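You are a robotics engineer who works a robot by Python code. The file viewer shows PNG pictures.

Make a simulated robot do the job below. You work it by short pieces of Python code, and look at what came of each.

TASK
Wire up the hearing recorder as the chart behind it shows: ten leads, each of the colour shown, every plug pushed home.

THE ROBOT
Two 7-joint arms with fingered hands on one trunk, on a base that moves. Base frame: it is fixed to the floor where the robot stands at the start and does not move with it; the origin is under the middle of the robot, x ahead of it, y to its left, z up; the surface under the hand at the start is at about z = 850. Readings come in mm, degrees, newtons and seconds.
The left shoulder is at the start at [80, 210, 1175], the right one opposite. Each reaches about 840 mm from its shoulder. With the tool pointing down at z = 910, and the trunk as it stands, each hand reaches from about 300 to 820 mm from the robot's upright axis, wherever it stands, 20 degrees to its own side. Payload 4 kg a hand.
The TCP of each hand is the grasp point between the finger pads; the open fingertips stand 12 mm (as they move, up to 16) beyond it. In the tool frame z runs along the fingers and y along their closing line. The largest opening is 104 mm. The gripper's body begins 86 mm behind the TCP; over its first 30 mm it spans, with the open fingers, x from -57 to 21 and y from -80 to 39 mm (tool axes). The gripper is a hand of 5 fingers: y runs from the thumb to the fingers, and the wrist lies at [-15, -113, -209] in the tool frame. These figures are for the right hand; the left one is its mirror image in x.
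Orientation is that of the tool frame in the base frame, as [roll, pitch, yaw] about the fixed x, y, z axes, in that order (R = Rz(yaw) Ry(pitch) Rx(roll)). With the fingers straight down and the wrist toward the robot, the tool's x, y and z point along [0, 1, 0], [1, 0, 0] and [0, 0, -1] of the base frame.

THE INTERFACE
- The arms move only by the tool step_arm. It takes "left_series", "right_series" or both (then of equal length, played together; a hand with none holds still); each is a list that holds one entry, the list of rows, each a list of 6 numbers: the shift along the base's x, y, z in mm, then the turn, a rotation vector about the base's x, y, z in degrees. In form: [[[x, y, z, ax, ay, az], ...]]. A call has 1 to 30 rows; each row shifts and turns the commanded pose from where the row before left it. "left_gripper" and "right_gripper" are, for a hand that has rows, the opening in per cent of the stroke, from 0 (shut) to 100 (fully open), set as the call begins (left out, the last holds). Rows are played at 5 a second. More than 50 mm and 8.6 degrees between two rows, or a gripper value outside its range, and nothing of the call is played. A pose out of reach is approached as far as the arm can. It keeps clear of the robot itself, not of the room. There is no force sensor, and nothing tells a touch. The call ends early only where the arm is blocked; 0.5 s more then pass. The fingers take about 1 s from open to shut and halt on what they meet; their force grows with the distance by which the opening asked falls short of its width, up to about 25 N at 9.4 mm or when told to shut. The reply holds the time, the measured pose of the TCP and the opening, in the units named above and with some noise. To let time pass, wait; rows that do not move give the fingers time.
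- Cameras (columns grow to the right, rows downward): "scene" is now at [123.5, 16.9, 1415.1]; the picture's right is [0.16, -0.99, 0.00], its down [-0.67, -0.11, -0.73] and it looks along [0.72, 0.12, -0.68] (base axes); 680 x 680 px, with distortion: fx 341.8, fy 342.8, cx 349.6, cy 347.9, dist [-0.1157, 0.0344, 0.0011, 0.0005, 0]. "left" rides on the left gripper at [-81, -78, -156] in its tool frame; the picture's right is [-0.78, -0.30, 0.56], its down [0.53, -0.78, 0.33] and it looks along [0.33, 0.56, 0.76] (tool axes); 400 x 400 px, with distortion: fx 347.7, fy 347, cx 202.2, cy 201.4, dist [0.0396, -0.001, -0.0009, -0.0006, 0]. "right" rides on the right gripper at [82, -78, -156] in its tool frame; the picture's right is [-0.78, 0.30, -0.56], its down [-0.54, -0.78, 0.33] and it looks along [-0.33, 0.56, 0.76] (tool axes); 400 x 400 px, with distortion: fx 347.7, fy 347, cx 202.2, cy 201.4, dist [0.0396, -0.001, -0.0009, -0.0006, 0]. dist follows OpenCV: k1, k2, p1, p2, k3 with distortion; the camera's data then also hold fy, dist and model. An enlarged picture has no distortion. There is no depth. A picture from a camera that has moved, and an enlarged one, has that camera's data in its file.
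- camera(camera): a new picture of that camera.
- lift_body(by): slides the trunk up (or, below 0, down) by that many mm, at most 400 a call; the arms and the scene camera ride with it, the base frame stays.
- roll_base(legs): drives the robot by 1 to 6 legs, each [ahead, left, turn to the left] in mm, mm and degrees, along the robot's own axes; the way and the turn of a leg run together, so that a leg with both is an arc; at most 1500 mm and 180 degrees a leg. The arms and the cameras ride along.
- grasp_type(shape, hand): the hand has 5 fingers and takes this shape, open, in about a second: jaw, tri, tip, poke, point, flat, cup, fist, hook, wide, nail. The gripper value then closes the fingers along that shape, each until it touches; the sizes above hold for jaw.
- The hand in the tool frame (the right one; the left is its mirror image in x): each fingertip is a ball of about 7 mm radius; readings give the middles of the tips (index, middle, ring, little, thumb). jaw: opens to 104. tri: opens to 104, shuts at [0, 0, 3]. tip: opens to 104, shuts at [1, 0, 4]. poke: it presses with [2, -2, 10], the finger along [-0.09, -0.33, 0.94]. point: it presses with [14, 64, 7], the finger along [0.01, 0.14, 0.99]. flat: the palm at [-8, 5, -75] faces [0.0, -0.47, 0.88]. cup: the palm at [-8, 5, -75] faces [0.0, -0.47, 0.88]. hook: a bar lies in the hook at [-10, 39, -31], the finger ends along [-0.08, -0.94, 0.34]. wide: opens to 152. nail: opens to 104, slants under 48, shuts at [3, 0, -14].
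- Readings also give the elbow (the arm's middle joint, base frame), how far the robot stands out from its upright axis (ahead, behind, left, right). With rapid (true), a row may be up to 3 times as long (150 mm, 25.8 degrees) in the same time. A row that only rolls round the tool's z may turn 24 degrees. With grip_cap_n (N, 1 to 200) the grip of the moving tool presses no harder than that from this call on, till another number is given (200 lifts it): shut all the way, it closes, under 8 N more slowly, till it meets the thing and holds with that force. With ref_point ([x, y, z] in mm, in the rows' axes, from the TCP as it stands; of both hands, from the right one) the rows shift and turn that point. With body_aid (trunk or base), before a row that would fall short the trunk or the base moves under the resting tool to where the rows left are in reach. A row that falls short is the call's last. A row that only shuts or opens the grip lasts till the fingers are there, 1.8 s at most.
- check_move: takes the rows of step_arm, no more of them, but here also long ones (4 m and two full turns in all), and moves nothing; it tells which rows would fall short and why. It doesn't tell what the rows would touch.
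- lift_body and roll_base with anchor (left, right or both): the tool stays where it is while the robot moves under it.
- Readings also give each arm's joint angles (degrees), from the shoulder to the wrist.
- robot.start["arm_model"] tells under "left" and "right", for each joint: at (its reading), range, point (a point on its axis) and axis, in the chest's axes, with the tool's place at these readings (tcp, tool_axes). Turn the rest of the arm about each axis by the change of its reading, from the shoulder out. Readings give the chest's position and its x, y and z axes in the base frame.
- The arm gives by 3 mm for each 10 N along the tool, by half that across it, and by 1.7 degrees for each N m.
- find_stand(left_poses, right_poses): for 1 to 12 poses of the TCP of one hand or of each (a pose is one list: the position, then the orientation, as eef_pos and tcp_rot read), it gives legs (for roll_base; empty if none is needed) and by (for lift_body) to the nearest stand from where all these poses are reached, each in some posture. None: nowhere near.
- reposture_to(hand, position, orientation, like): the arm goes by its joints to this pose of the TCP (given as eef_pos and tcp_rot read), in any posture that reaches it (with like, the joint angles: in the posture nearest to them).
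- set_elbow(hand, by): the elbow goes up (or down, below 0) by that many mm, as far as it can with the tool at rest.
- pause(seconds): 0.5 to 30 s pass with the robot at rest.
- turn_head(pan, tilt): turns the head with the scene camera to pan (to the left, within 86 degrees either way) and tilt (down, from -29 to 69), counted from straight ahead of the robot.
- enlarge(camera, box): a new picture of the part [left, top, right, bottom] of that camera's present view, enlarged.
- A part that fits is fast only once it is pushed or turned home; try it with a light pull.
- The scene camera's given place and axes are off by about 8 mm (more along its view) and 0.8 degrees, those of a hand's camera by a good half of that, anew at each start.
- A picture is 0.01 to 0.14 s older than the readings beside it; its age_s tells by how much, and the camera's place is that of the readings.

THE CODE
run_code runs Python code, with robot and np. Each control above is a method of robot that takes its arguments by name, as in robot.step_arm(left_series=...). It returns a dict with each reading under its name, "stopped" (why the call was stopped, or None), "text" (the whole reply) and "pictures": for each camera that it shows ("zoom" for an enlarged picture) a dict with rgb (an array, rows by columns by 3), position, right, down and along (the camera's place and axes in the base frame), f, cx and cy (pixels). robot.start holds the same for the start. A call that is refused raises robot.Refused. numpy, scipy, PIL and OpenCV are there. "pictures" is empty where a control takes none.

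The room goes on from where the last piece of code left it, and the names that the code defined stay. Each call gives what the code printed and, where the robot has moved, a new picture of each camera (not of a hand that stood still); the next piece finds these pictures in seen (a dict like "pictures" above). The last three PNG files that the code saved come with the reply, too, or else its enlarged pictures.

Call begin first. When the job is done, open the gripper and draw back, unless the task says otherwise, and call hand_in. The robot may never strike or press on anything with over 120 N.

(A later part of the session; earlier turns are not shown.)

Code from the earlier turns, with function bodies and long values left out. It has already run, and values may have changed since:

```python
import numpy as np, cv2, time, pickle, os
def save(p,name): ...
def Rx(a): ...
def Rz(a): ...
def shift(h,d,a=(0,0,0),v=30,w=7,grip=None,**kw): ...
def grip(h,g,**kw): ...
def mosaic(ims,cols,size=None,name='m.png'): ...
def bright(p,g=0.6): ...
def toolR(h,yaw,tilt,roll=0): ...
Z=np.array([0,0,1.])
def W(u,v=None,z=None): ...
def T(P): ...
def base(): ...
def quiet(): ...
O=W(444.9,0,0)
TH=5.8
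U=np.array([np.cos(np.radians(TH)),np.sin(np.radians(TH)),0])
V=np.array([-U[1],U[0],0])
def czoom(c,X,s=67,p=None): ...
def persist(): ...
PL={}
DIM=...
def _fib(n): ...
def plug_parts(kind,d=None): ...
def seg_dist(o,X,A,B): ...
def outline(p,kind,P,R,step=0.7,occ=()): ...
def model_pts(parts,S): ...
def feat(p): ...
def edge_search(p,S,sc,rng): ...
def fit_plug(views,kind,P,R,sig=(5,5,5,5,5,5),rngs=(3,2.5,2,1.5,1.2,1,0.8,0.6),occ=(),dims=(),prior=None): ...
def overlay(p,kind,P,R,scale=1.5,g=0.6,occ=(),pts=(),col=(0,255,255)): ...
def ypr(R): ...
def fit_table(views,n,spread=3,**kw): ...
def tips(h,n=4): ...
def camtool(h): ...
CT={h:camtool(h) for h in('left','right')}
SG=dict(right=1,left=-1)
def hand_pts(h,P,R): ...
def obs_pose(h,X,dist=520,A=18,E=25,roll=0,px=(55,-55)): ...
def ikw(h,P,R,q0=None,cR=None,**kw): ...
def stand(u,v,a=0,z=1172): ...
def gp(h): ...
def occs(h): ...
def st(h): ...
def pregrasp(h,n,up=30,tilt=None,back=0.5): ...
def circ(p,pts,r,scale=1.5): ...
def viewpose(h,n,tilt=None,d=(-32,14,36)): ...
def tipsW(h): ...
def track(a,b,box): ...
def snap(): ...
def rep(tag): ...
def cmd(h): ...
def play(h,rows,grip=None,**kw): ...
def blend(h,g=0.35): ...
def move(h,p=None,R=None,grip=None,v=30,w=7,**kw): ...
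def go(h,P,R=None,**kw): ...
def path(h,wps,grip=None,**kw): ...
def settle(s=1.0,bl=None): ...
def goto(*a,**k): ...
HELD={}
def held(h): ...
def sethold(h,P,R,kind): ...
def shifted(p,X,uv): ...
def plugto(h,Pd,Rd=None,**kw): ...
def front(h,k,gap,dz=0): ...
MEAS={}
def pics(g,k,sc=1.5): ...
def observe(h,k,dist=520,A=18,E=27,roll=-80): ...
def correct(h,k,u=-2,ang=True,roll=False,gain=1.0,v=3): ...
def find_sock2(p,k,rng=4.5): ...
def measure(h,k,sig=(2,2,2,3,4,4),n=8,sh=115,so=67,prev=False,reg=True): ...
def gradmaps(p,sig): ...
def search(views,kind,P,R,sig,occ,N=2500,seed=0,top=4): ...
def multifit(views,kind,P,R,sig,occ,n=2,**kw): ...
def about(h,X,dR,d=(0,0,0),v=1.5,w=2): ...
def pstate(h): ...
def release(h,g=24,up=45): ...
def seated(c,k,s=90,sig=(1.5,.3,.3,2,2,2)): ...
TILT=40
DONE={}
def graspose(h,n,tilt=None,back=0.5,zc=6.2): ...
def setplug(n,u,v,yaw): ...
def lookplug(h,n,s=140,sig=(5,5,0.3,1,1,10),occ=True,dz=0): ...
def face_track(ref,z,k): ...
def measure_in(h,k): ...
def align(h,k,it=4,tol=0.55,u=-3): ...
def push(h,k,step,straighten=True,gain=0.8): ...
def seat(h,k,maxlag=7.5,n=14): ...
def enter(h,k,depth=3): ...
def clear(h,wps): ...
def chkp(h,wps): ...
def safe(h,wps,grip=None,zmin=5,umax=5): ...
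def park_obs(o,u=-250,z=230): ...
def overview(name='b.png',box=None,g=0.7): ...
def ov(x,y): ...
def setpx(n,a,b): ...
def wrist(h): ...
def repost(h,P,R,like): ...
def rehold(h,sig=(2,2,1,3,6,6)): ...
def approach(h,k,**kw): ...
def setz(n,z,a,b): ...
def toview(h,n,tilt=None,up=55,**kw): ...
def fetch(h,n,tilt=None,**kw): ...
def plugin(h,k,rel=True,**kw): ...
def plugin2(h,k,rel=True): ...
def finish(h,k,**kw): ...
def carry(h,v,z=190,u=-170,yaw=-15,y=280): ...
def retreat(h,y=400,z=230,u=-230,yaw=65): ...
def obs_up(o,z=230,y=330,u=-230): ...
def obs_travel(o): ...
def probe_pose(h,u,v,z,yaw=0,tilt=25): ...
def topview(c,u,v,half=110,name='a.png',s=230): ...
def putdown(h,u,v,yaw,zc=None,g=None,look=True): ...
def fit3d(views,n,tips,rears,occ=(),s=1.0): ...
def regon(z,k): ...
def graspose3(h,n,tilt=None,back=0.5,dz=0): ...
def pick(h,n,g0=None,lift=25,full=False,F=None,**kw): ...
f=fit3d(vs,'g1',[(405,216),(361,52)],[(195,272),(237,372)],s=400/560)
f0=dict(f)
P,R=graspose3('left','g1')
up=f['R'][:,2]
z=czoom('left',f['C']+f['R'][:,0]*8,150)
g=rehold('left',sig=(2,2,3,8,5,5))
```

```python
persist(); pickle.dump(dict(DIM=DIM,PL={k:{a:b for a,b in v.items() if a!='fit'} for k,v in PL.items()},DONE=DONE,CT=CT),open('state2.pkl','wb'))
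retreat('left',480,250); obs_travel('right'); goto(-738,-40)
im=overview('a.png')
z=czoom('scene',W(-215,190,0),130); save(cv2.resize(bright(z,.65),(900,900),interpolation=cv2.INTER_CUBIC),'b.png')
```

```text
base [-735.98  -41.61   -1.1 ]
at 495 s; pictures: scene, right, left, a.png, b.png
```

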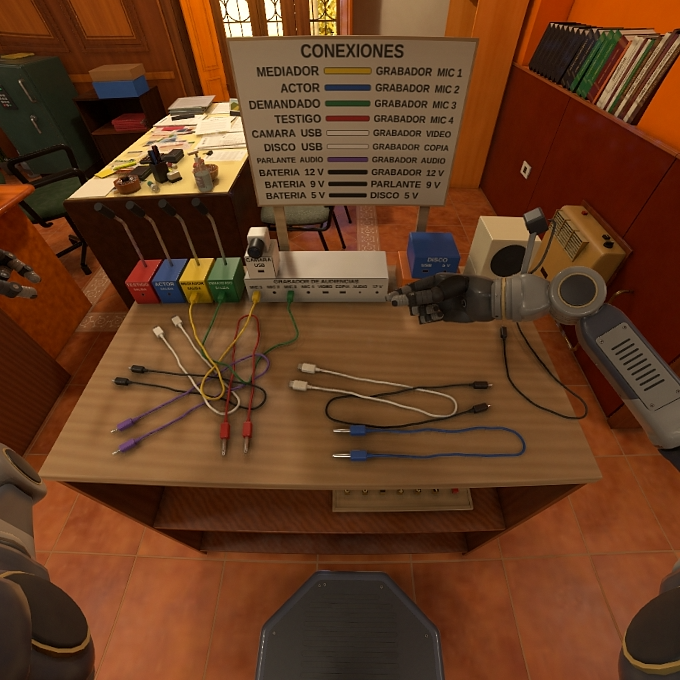

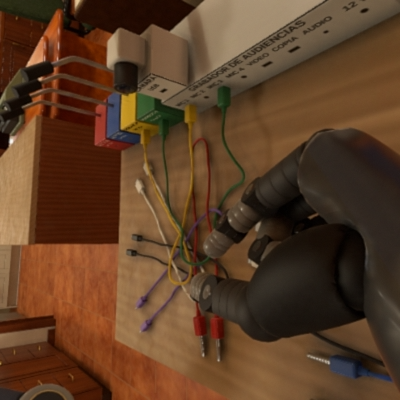

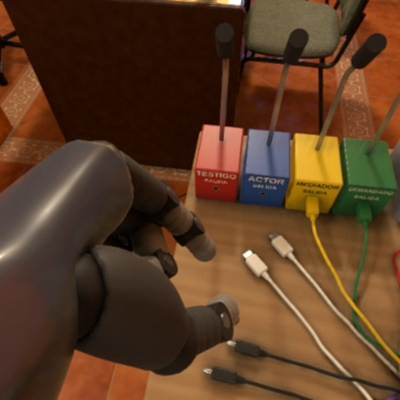

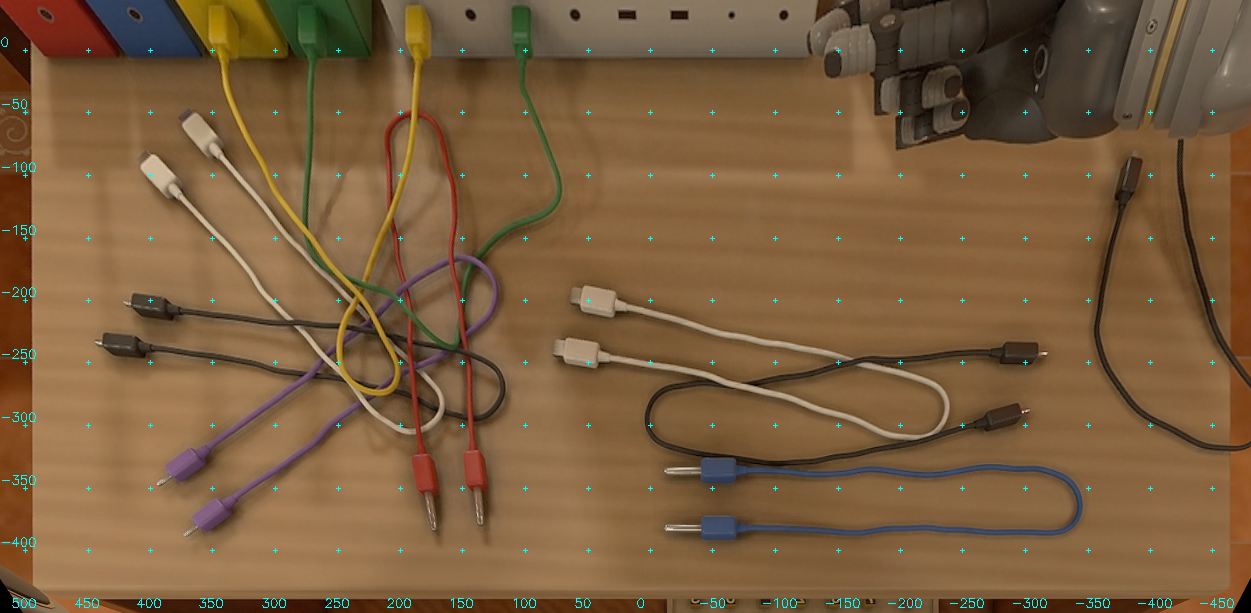

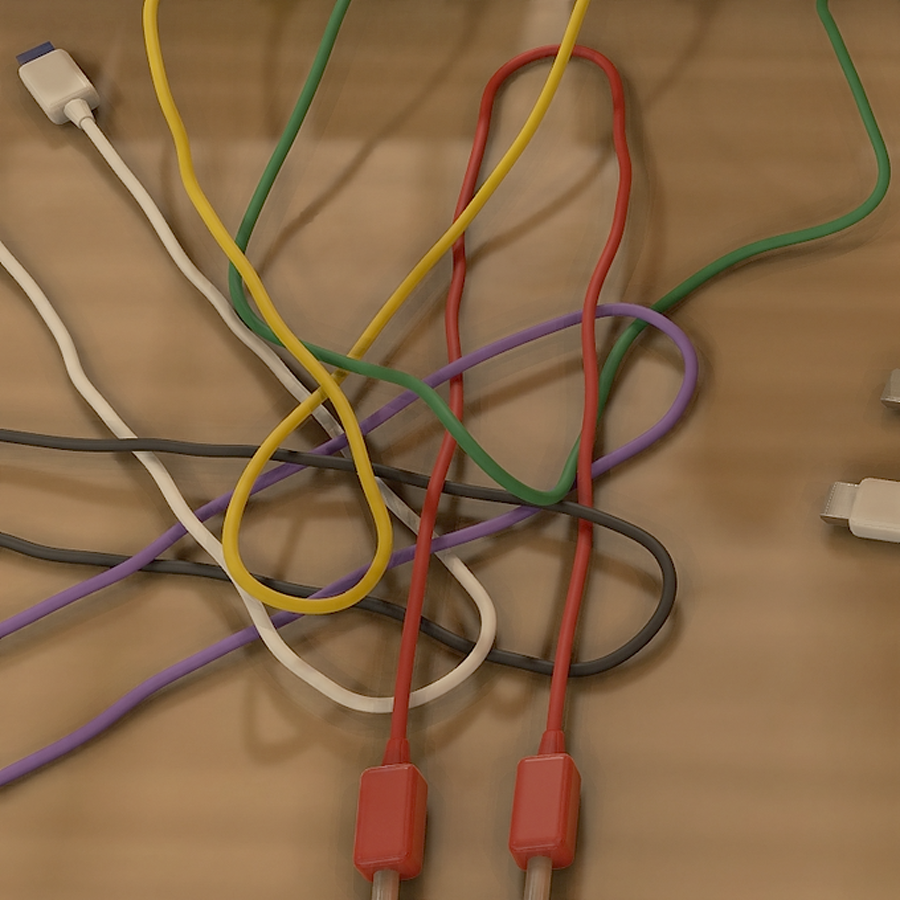

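```python
lib27 = r'''
PRE=4
def graspose(h,n,tilt=None,back=0.5,zc=6.2):
    pl=PL[n]; R=toolR(h,pl['yaw']-PRE*SG[h],TILT if tilt is None else tilt,-2*SG[h]); G=pl['P']-Rz(pl['yaw'])[:,0]*back; G[2]=O[2]+zc
    return G-R@gp(h),R
def carry(h,v,z=190,u=-170,yaw=-15,y=280):
    b=base(); s=-SG[h]; P,R=cmd(h)
    safe(h,[(P+Z*40,None,15,5),(W(u,b[1]+s*y,z),toolR(h,TH+yaw*s,40),20,5)])
    if abs(b[1]-(v-s*y))>25: goto(-738,v-s*y)
    return rehold(h)
'''
open('lib27.py','w').write(lib27); exec(lib27)
setpx('km1',(1020,353),(1047,354))
retreat('left',300,200,-260,85); goto(-738,-550)
fetch('left','km1')
```

```text
km1 [-242. -296.] -92
base [-736.22 -539.74   -0.6 ]
left tcp [-254.8 -260.6   42.5] w 25.5 q [ 60.  24. -27.  97.  60. -89.  -1.] elb [-609. -235.   35.]
km1 C [-241.7 -295.9    6.1] ypr [-90.9  -0.1  -0.2] q [0.79] [135] moved [0.7 0.1 0. ]
picked: z lag 1.4 w 11.0 ypr [-89.8   0.4  -0.2] q [0.76] tips in plug [[-14.4, 13.5, 1.1], [-15.0, -10.3, 0.4]] tool [-0.8, 12.4, 4.2] [0.4, -11.4, 2.9]
at 511 s; pictures: scene, right, left, a.png
```

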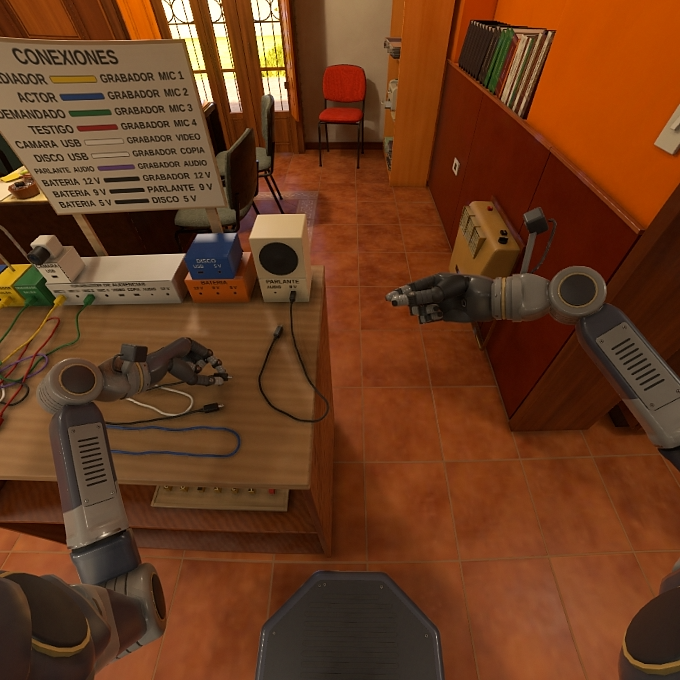

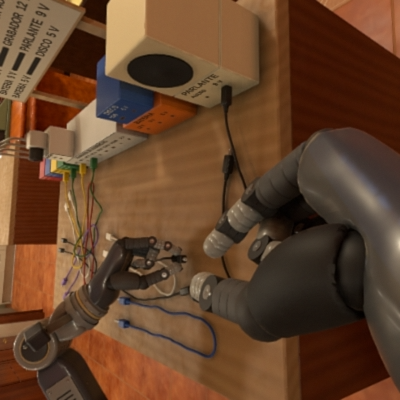

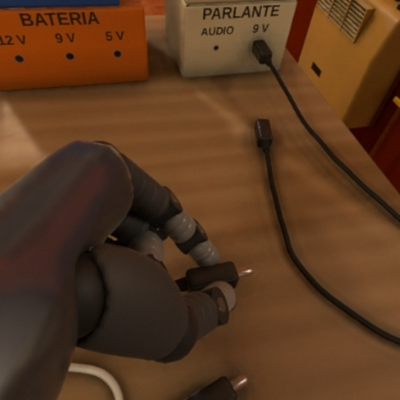

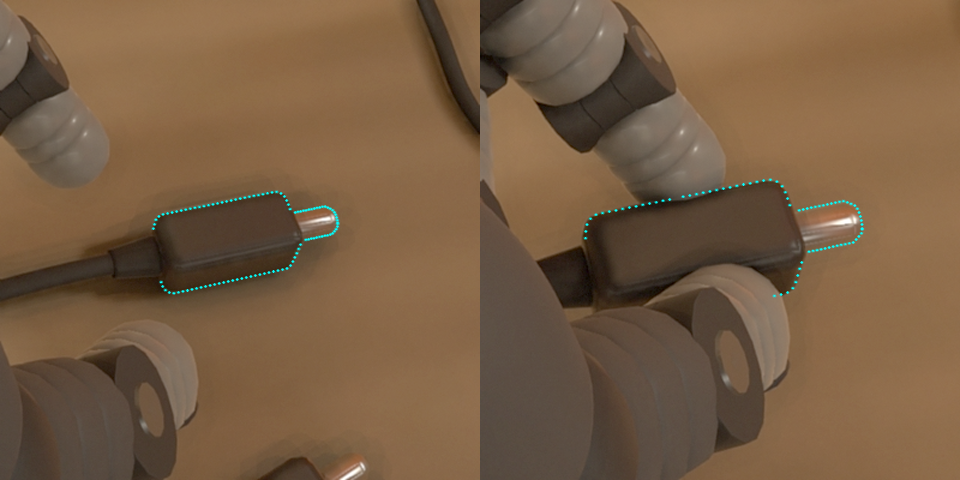

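```python
carry('left',-270,z=80,u=-150,yaw=-35)
ok=plugin('left','B5')
```

```text
rehold q [0.97] turned [-0.4 -0.2  2.3] shift [-0.7  1.2  0. ] w 11.0
rehold q [0.89] turned [-0.5  1.3 -2.5] shift [-1.6 -0.4 -0.4] w 11.4
left tcp [ -29.2 -271.8   34.5] w 11.4 q [  9.  48. -33.  59. -28. -83. 124.] elb [-443. -293.  104.]
tip [-5.88  1.5   1.24] ypr [1.1 2.2 0.3] q [0.79 0.7 ] [78, 73] | l 0.91 [0.9 1. ] r 0.92 [ 2.5 -1.5] 
tip [-2.58 -1.56  1.29] ypr [-3.5  2.5  0.8] q [0.81 0.81] [90, 83] | l 0.89 [1.9 2.2] r 0.88 [ 2.6 -1.5] 
tip [-2.73  0.68  0.36] ypr [1.7 0.5 0.6] q [0.9  0.78] [82, 65] | l 0.86 [-0.   0.1] r 0.90 [ 2.5 -1.5] 
tip [-3.46 -0.57 -0.34] ypr [0.1 0.2 0.7] q [0.94 0.86] [92, 73] | l 0.90 [1.4 1.1] r 0.89 [ 2.6 -1.5] 
 gap 7.86 off [0.1 0.3] ypr [-0.1 -0.5  0.8] q [0.75 0.94] trk 0.98 lag [ 0.1 -0.4  1. ] thx -0.9 
 gap 5.84 off [0.  0.5] ypr [-1.1  0.1  0.9] q [0.89 0.84] trk 0.97 lag [-1.7  0.1 -0.2] thx -0.1 
 gap 4.98 off [-0.3  0.9] ypr [-2.8  0.5  0.6] q [0.8  0.84] trk 0.97 lag [-2.6  0.5  0.6] thx -0.1 
 gap 0.41 off [0.2 0.5] ypr [ 1.1 -1.3  0.9] q [0.95 0.65] trk 0.94 lag [-3.6 -0.2  0.9] thx -0.1 
 gap 0.53 off [-0.1  0.5] ypr [-0.1 -0.4  0.9] q [0.65 0.9 ] trk 0.95 lag [-2.9 -0.7  1.2] thx -0.1 
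home
after release gap 0.46 [-0.4 -0.3  2.5] [1.] trk 0.83
at 540 s; pictures: scene, right, left, a.png
```

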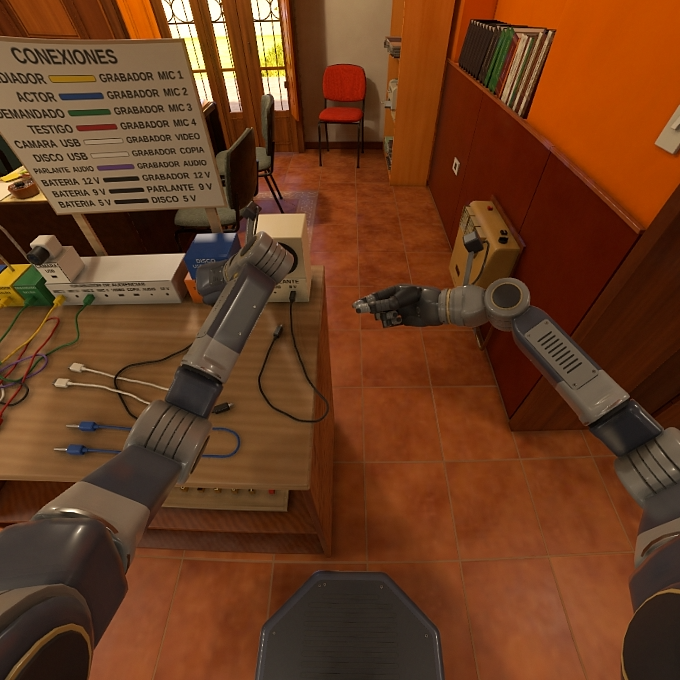

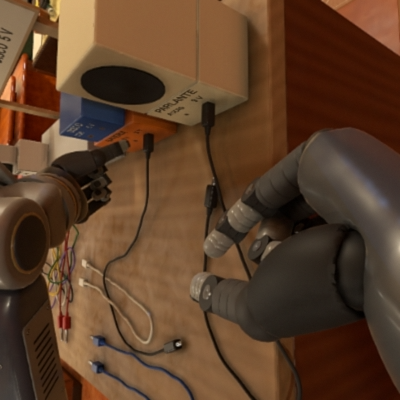

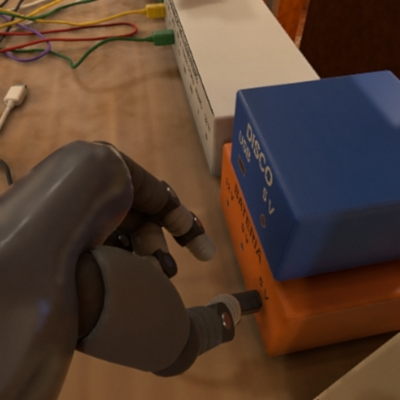

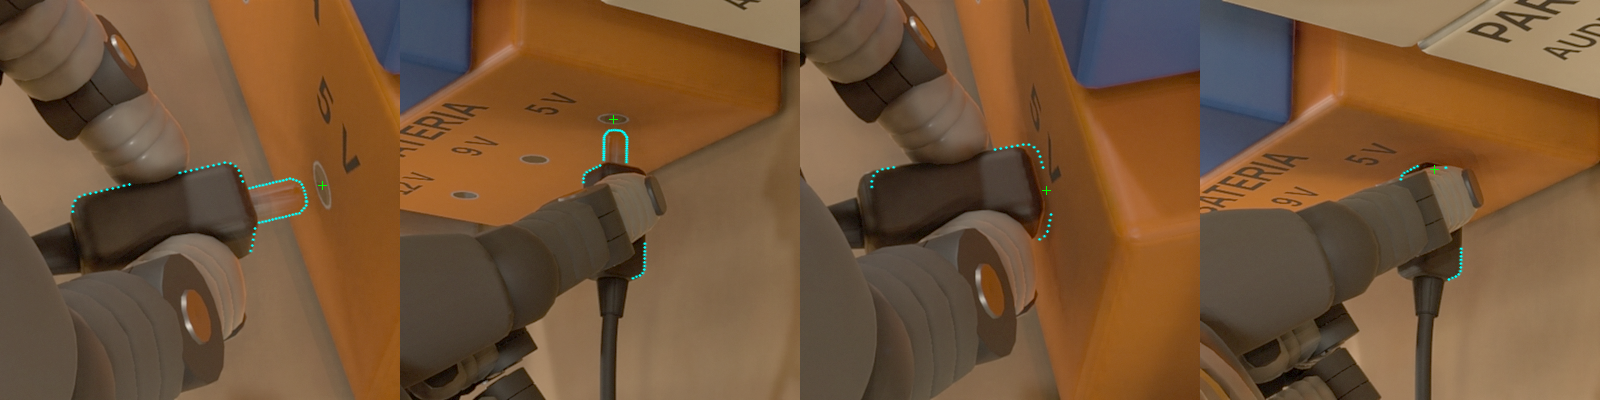

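```python
lib28 = r'''
def seat(h,k,maxlag=7.5,n=16):
    g=MEAS[h]; Lp=DIM[g['kind']]['Lp']; last=99; ext=0
    for i in range(n):
        if g['gap']<0.9 and last-g['gap']<0.3 and last<2.0:
            if g['lag'][0]<-4.2 or ext>=2: print('home'); return True
            ext+=1
        if not g['ok'] or g['lag'][0]<-maxlag-(1.5 if g['gap']<1.2 else 0): print('halt'); return False
        last=g['gap']; g=push(h,k,float(np.clip(g['gap']*0.6+1.3,1.6,6 if g['gap']<Lp-6 else 3.5)),gain=0.7)
    return False
'''
open('lib28.py','w').write(lib28); exec(lib28)
obs_travel('right'); shift('left',Z*50-U*40); goto(-738,-620)
if fetch('left','kr1'):
    carry('left',-228,z=110,u=-130,yaw=-10)
```

```text
base [-740.82 -622.6    -0.8 ]
left tcp [-140.  -386.5   44.3] w 25.4 q [ 19.  28. -38.  95. -29. -87. 108.] elb [-537. -359.   41.]
kr1 C [-101.8 -383.9    6.1] ypr [-13.   -0.1  -0.2] q [0.86] [135] moved [ 0.  -2.3  0. ]
picked: z lag -1.9 w 8.3 ypr [-11.3  -0.4  -0.8] q [0.77] tips in plug [[-14.0, 15.2, -1.6], [-12.8, -7.7, -1.0]] tool [-0.8, 10.3, 4.1] [-2.0, -12.5, 3.0]
base [-737.27 -510.48   -1.1 ]
rehold q [0.94] turned [-0.3  0.2  0.9] shift [-3.7  2.3 -0.1] w 9.3
at 560 s; pictures: scene, right, left, a.png
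```

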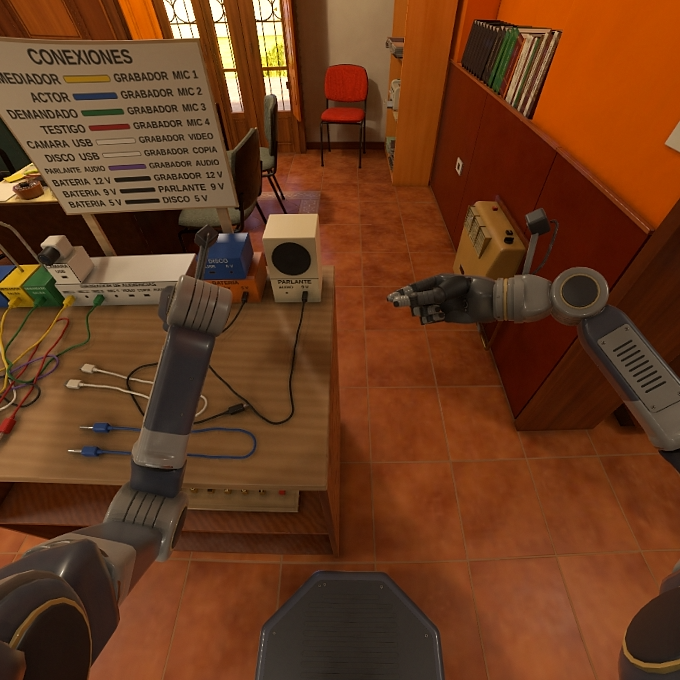

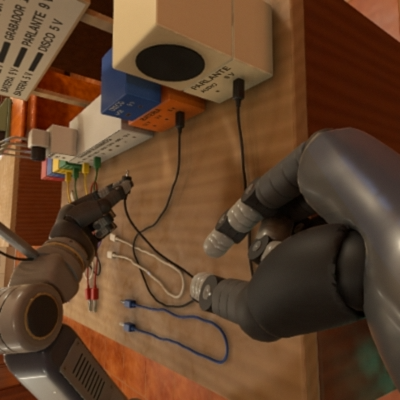

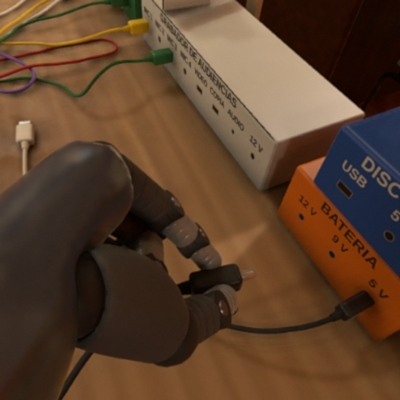

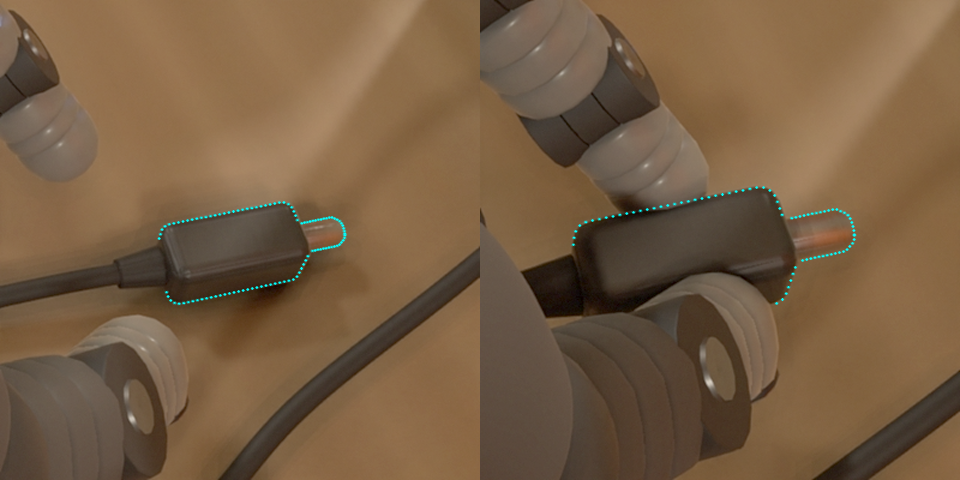

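```python
ok=plugin('left','B9')
```

```text
rehold q [0.95] turned [ 0.1 -0.8  0. ] shift [3.3 0.2 0.4] w 9.3
left tcp [ -32.8 -226.    29.3] w 9.3 q [ 11.  46. -31.  61. -29. -81. 120.] elb [-454. -257.   97.]
tip [-8.01  1.78 -3.28] ypr [-1.1  1.6 -0.2] q [0.98 0.86] [83, 80] | l 0.95 [0.6 2. ] r 0.88 [ 2.7 -2.3] 
tip [-3.25 -0.19  0.67] ypr [ 0.3  0.5 -0.1] q [0.88 0.76] [84, 72] | l 0.93 [0.4 1. ] r 0.88 [ 2.7 -2.2] 
 gap 7.20 off [0.2 0.4] ypr [-2.1 -0.3  0.6] q [0.88 0.9 ] trk 0.96 lag [-0.4  1.  -0.6] thx 0.3 
 gap 5.90 off [-0.1  0.6] ypr [-6.5 -0.8  1.6] q [0.79 0.89] trk 0.95 lag [-1.6  2.2 -0.7] thx 0.0 
 gap 4.27 off [0.3 0.4] ypr [-0.5 -1.3  1.9] q [0.93 0.85] trk 0.97 lag [-4.1  1.8 -0.7] thx -0.8 
 gap 0.57 off [-0.   0.1] ypr [ 1.4 -0.4  1.8] q [0.67 1.  ] trk 0.95 lag [-3.8  0.8 -1.8] thx -1.9 
 gap 0.46 off [0. 0.] ypr [ 0.6 -0.6  1.9] q [0.75 1.  ] trk 0.95 lag [-5.2  0.9 -1.6] thx -1.9 
home
after release gap 0.43 [-0.1  0.4  2.4] [0.99] trk 0.91
at 582 s; pictures: scene, right, left, a.png
```

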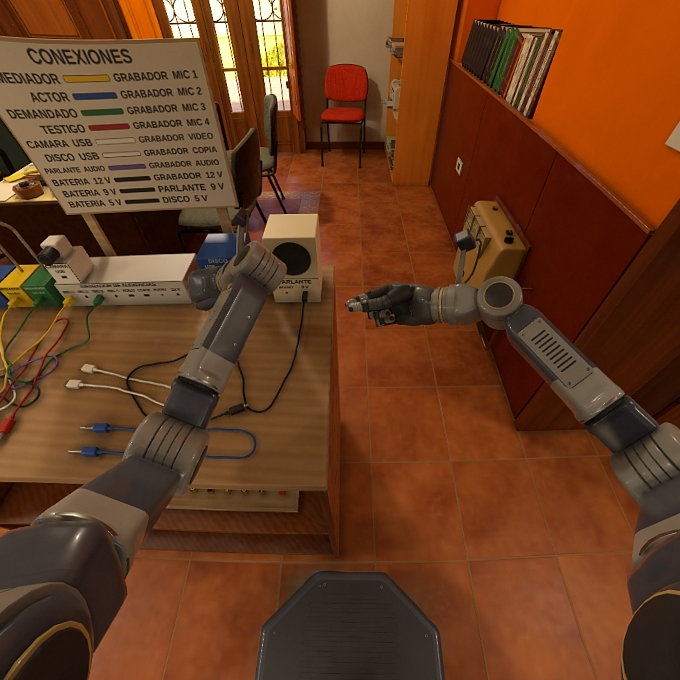

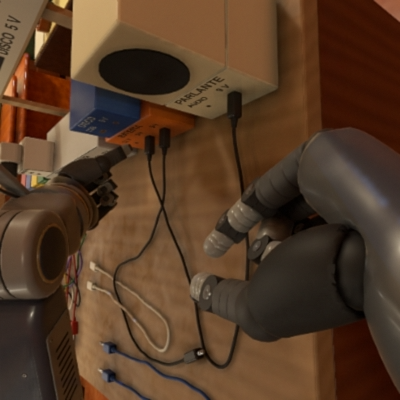

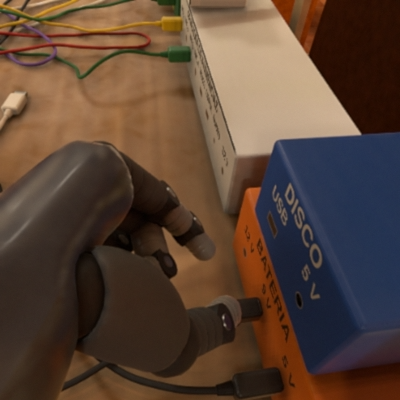

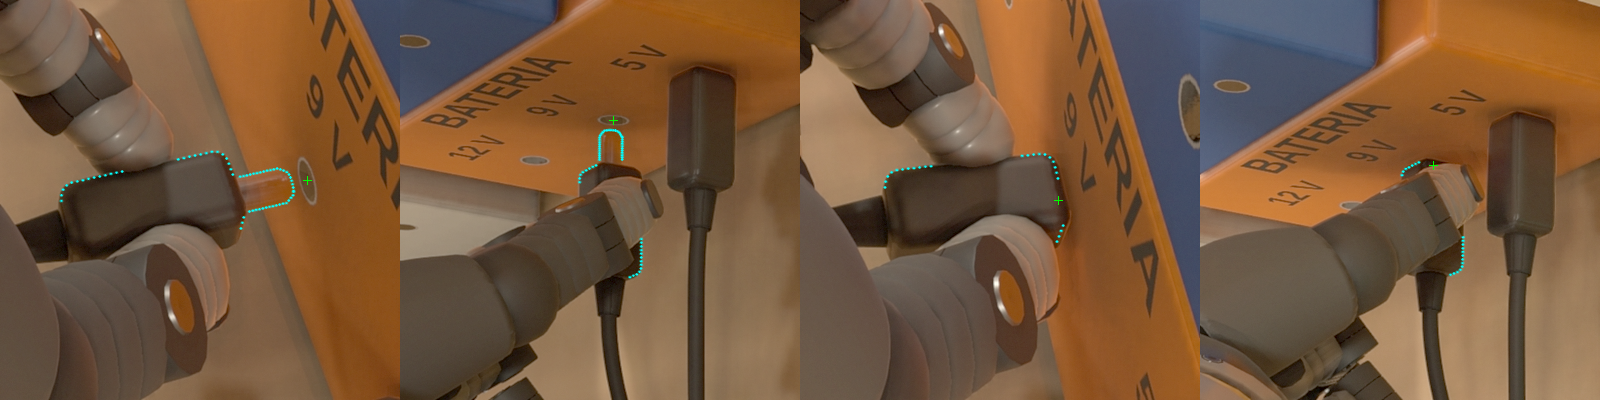

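```python
obs_travel('right'); retreat('left',380,170,-300,75); settle(0.6,'left')
z=topview('scene',-270,-240,130,s=160)
```

```text
at 589 s; pictures: scene, right, left, a.png
```

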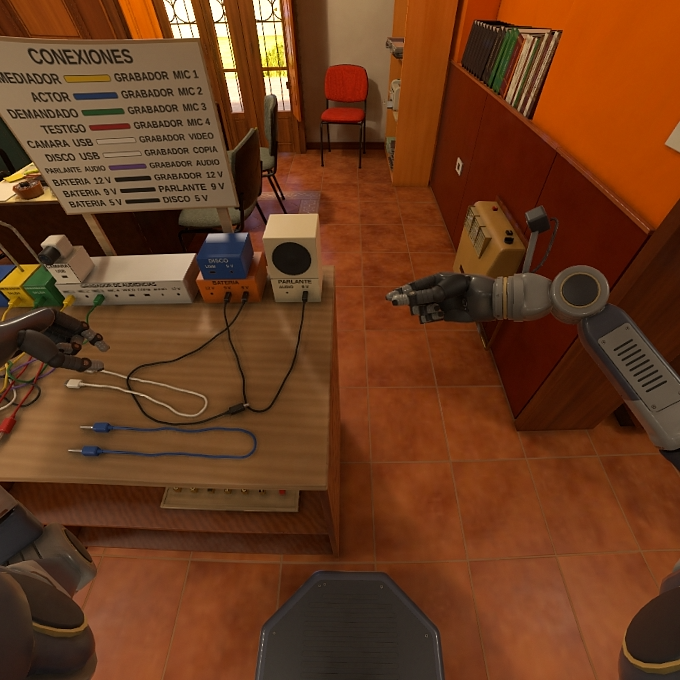

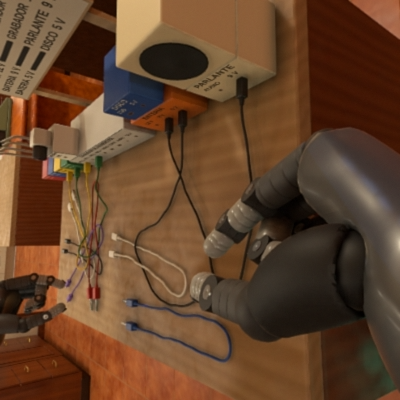

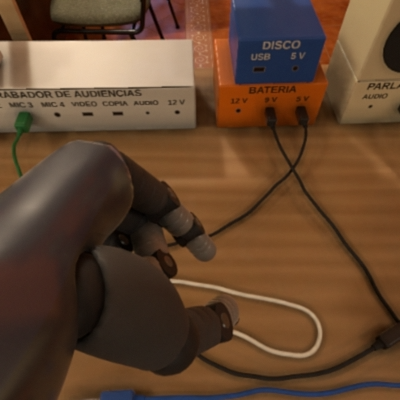

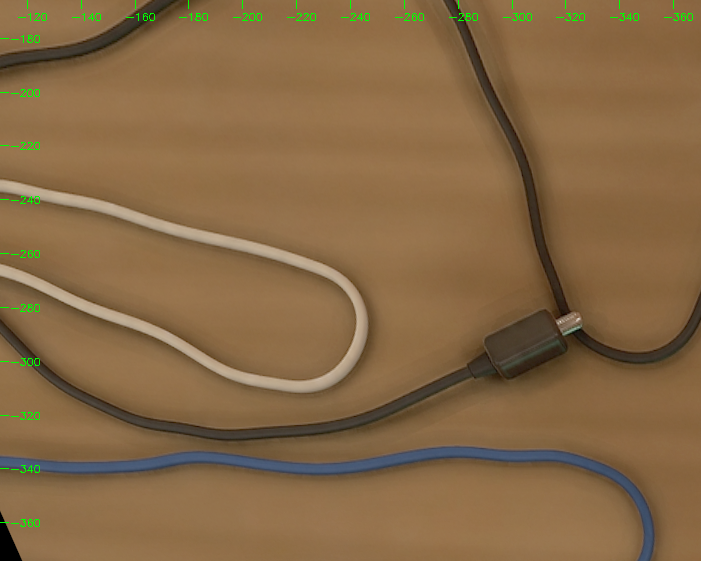

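```python
setplug('km2',-293,-305,-65)
if fetch('left','km2'):
    P,R=cmd('left'); safe('left',[(P+Z*50+V*10,None,15,5),(W(-170,-240,125),toolR('left',TH-30,40),20,5)]); g=rehold('left')
```

```text
left tcp [-320.7 -279.4   43.7] w 24.1 q [ 61. -10. -26. 130.  32. -79.  12.] elb [-694. -363.   24.]
km2 C [-293.8 -302.6    6.1] ypr [-63.8  -0.   -0.1] q [0.79] [135] moved [-0.8  2.4  0. ]
picked: z lag -0.8 w 9.7 ypr [-63.9   0.6  -0.2] q [0.93] tips in plug [[-14.3, 12.9, 0.5], [-13.8, -9.8, 0.0]] tool [-1.7, 10.1, 4.3] [-1.2, -12.6, 3.4]
rehold q [0.99] turned [ 0.3 -0.2 -1.2] shift [0.7 0.3 0.2] w 9.7
at 603 s; pictures: scene, left, a.png
```

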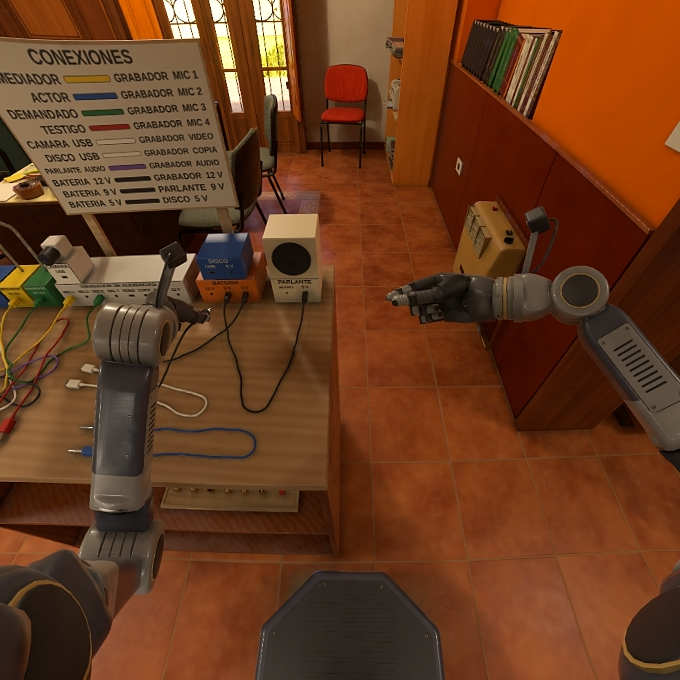

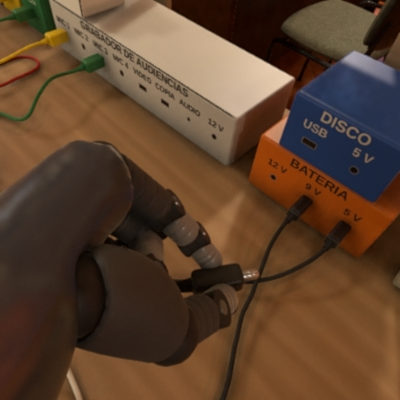

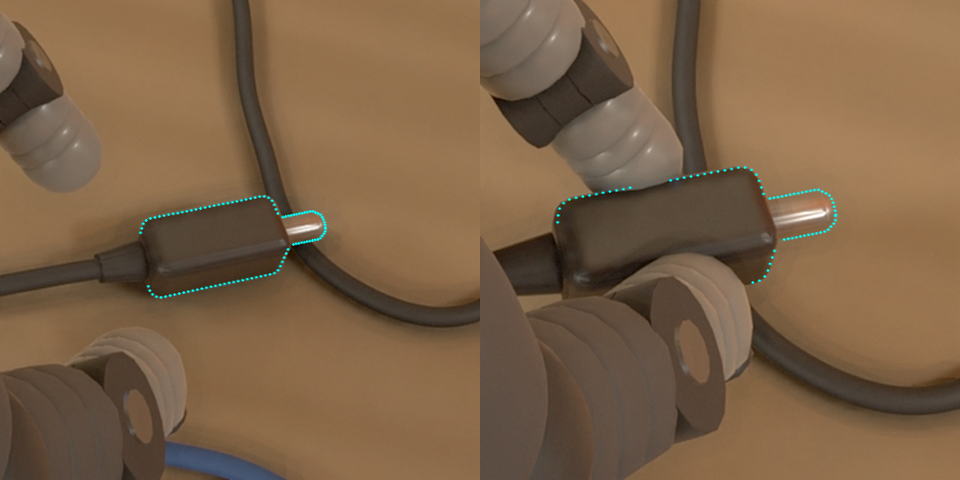

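```python
ok=plugin('left','D5')
```

```text
rehold q [0.95] turned [-0.3 -1.5  0.9] shift [-2.4 -0.9  0.2] w 9.8
left tcp [ -33.1 -246.6   93.9] w 9.8 q [ 10.  56. -36.  62. -21. -94. 120.] elb [-417. -253.  131.]
tip [-6.77  3.35 -0.43] ypr [-0.2  0.2 -0.6] q [0.93 0.76] [89, 80] | l 0.91 [2.6 1. ] r 0.86 [ 2.8 -0.2] 
tip [-2.73  0.4  -0.34] ypr [-0.3  0.7 -0.8] q [0.91 0.9 ] [86, 80] | l 0.85 [0.9 1.1] r 0.90 [ 2.8 -0.2] 
 gap 7.03 off [0.5 0. ] ypr [ 1.7 -1.7 -2. ] q [0.86 0.88] trk 0.99 lag [ 1.1  0.7 -0.6] thx -0.7 
 gap 6.20 off [-0.2  0.4] ypr [-1.6  0.3 -2.4] q [0.88 0.91] trk 0.99 lag [-2.4  0.8 -0.2] thx -0.7 
 gap 5.02 off [-0.1  0.3] ypr [-1.8  0.6 -2.2] q [0.9  0.93] trk 0.99 lag [-3.3  1.5  0.8] thx -0.2 
 gap 1.08 off [-0.   0.1] ypr [ 0.7  1.  -2.1] q [0.69 0.97] trk 0.99 lag [-3.6  0.  -0.4] thx -0.9 
 gap 0.28 off [-0.   0.1] ypr [ 0.3 -0.2 -1.9] q [0.97 0.84] trk 0.99 lag [-4.7  0.6  0.1] thx -0.9 
 gap 0.24 off [-0.1  0.1] ypr [ 0.3  0.3 -2.3] q [1.   0.86] trk 0.99 lag [-5.9  0.5 -0. ] thx -0.9 
home
after release gap 0.31 [-0.3 -0.1  1.8] [0.97] trk 0.94
at 627 s; pictures: scene, right, left, a.png
```

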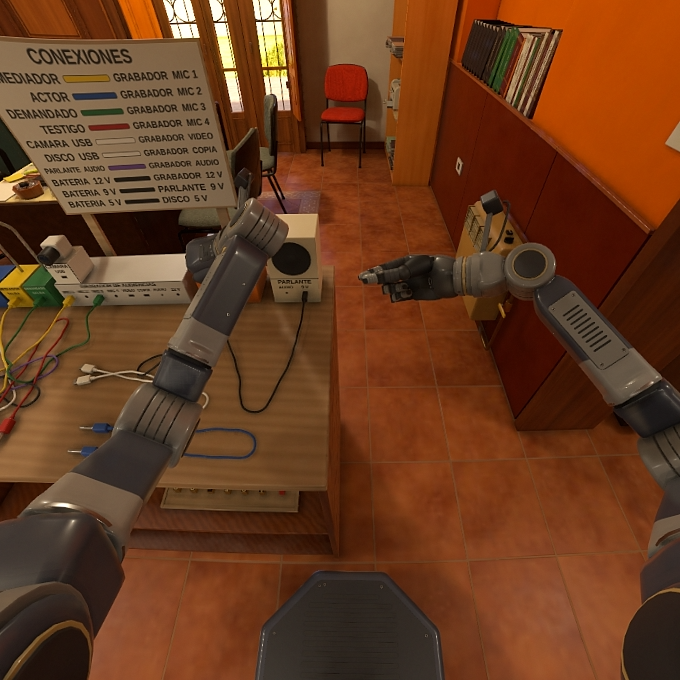

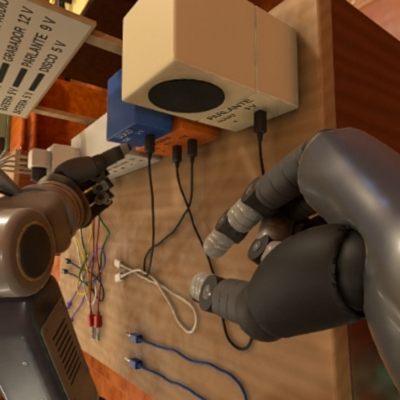

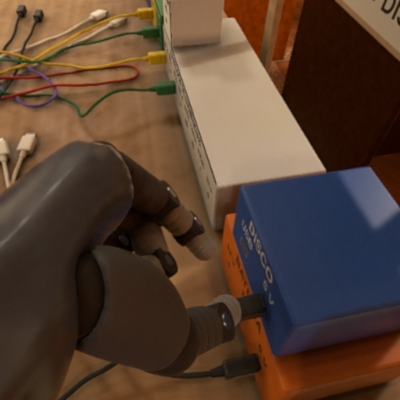

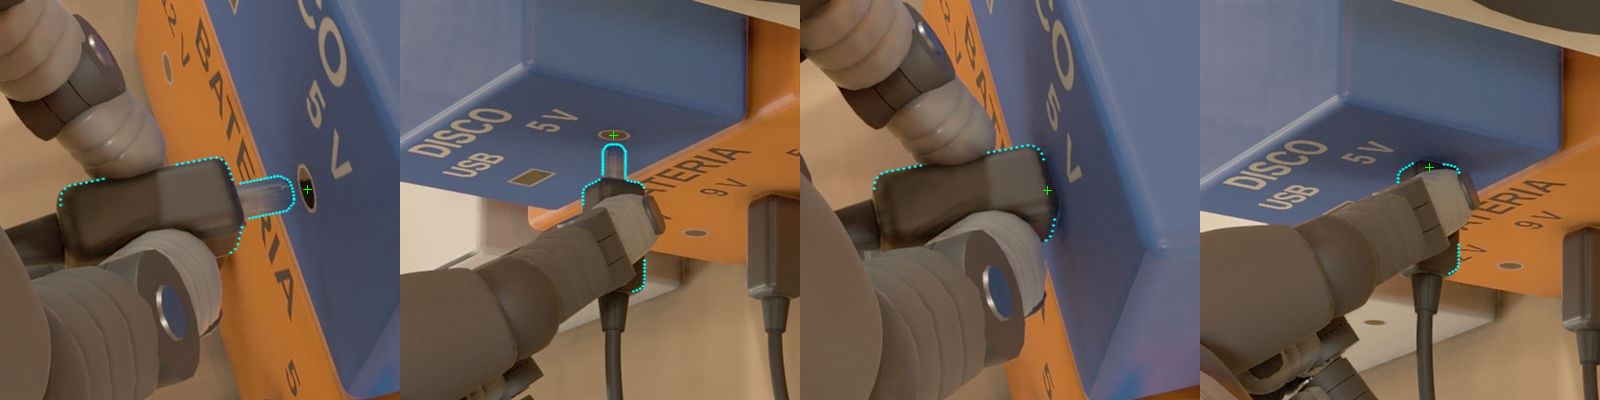

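```python
shift('left',Z*40-U*90); retreat('left',420,230); retreat('right',420,230)
goto(-738,-100); st('left'); st('right')
im=overview('a.png')
```

```text
base [-734.88 -109.97   -1.1 ]
left tcp [-232.6  309.2  230.2] w 20.9 q [  56.   57.  -11.   90.   52. -105.   24.] elb [-520.  299.  134.]
right tcp [-233.1 -528.3  231.3] w 18.1 q [ 87.  85. -68.  90.  95. -64.  36.] elb [-671. -619.  280.]
at 638 s; pictures: scene, right, left, a.png
```

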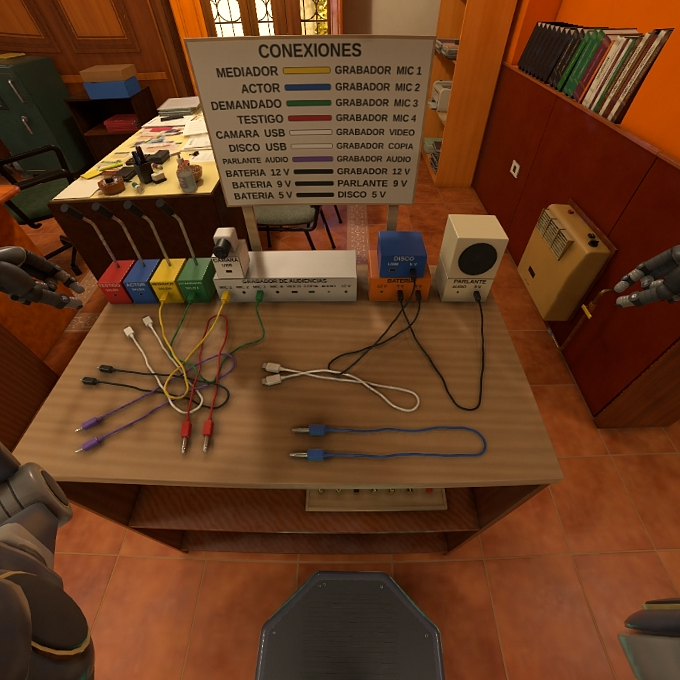

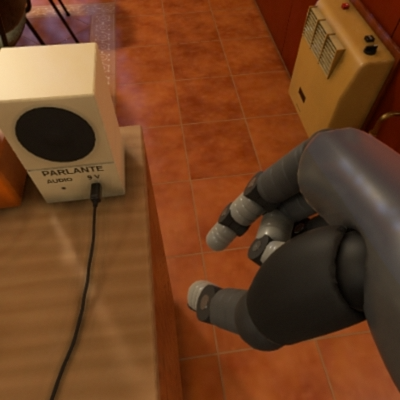

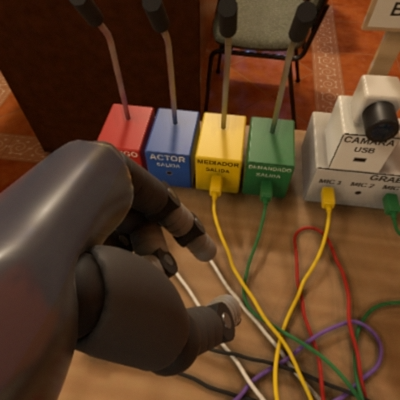

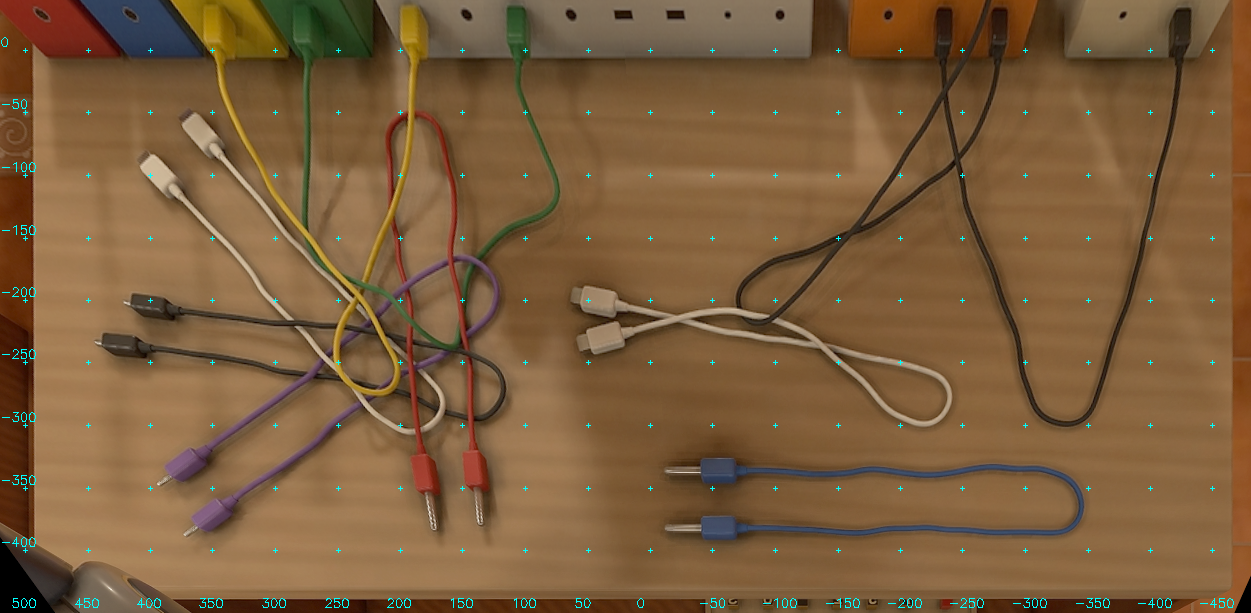

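```python
setpx('wm1',(598,301),(571,296)); setpx('wm2',(604,338),(577,344))
goto(-738,250); obs_travel('left')
f=toview('right','wm2')
f2=fit_plug([f['view']],'usb',f['P'],f['R'],sig=(3,3,.1,3,2,5),dims=('L','W','H','Lp'),rngs=(2,1.5,1.2,1,.8,.6),occ=occs('right')); print(DIM['usb'],f2['q'],ypr(f2['R']))
mosaic([f['im'],overlay(f['view'],'usb',f2['P'],f2['R'],1.2)],2,name='a.png')
```

```text
wm1 [-201.   42.] 80
wm2 [-230.   37.] 103
base [-740.25  251.82   -1.3 ]
right tcp [-237.1   -0.1   44.4] w 27.9 q [ 76.  57. -81.  88.  96. -57.   1.] elb [-627. -208.  150.]
wm2 C [-228.1   34.     5. ] ypr [103.2  -0.   -0. ] q [0.7] [166] moved [ 2.3 -2.8 -0. ]
{'L': 26.781994970639424, 'W': 16.471432952632835, 'H': 9.384277282547233, 'r': 2.2, 'Lp': 9.026077995883298, 'a': 6, 'b': 2.25, 'c': 0.7} [0.97] [104.64  -0.44   0.62]
at 649 s; pictures: scene, right, left, a.png
```

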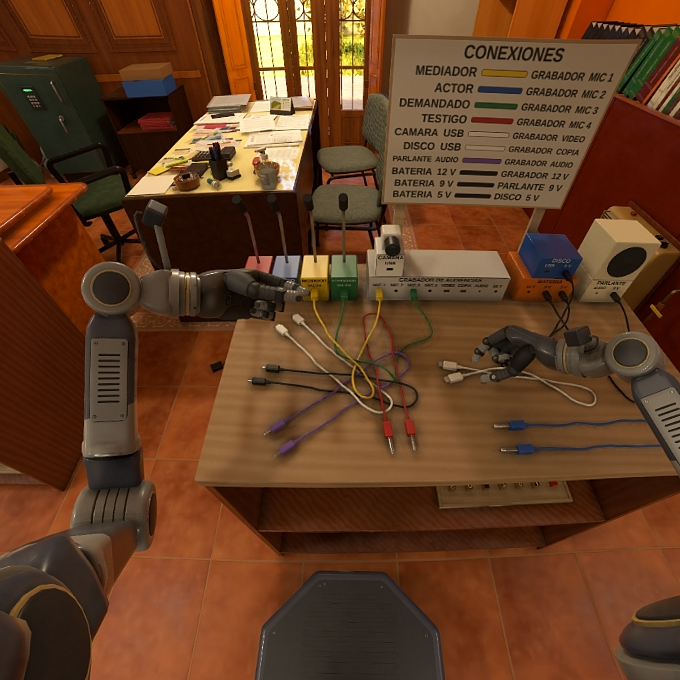

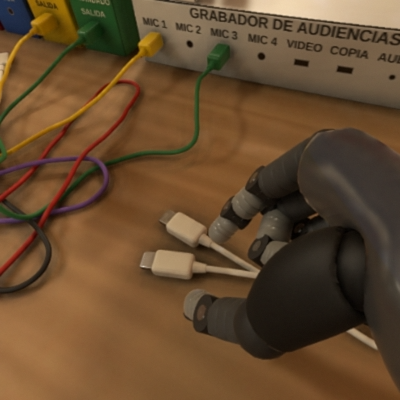

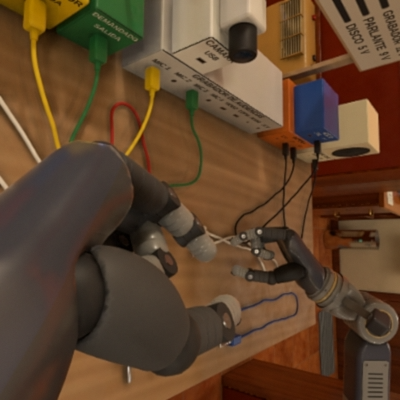

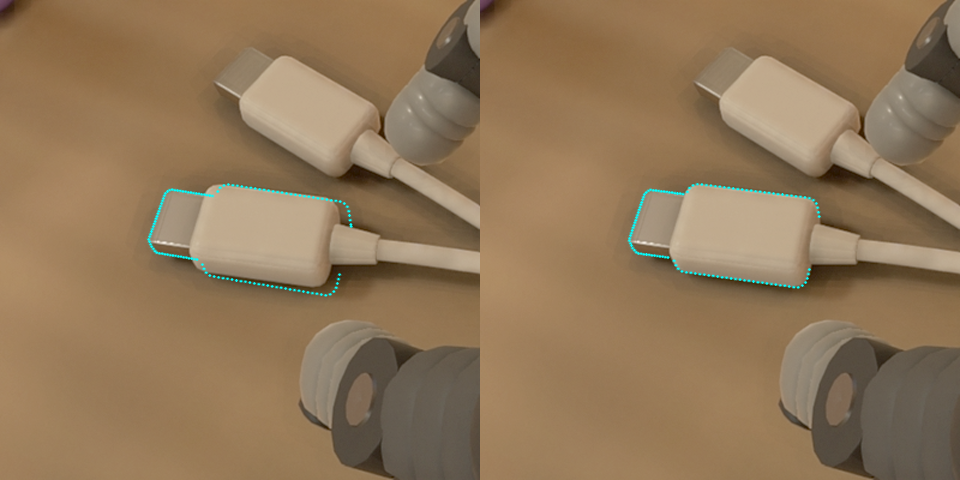

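```python
DIM['usb'].update(L=26.8,W=16.5,H=9.4,Lp=9.0)
fa=lookplug('right','wm2'); fb=lookplug('right','wm1')
def pdist(f,X):
    d=DIM[f['kind']]; x=(X-f['P'])@f['R']; 
    b=np.linalg.norm(np.maximum(abs(x+[d['L']/2,0,0])-np.array([d['L'],d['W'],d['H']])/2+d['r'],0))-d['r']
    p=np.linalg.norm(np.maximum(abs(x-[d['Lp']/2,0,0])-[d['Lp']/2,d['a'],d['b']],0)); return min(b,p)
for v in range(36,70,4):
    best=max([(min(pdist(fa,W(u,v,7.5)),pdist(fb,W(u,v,7.5))),u) for u in np.arange(-228,-203,0.5)]); print(v,np.round(best,1))
quiet()
```

```text
wm2 C [-228.    36.3    4.7] ypr [104.8  -0.1   0.1] q [0.96] [155] moved [ 2.4 -0.5 -0. ]
wm1 C [-199.2   40.9    4.7] ypr [78.4 -0.2  0. ] q [0.88] [140] moved [ 1.6 -0.7 -0. ]
36 [   5.2 -214. ]
40 [   6.1 -214. ]
44 [   6.9 -214. ]
48 [   7.7 -214.5]
52 [   8.8 -214.5]
56 [  10.2 -215. ]
60 [  12.1 -215.5]
64 [  13.7 -214.5]
68 [  15.  -215.5]
at 649 s; pictures: q.png
```

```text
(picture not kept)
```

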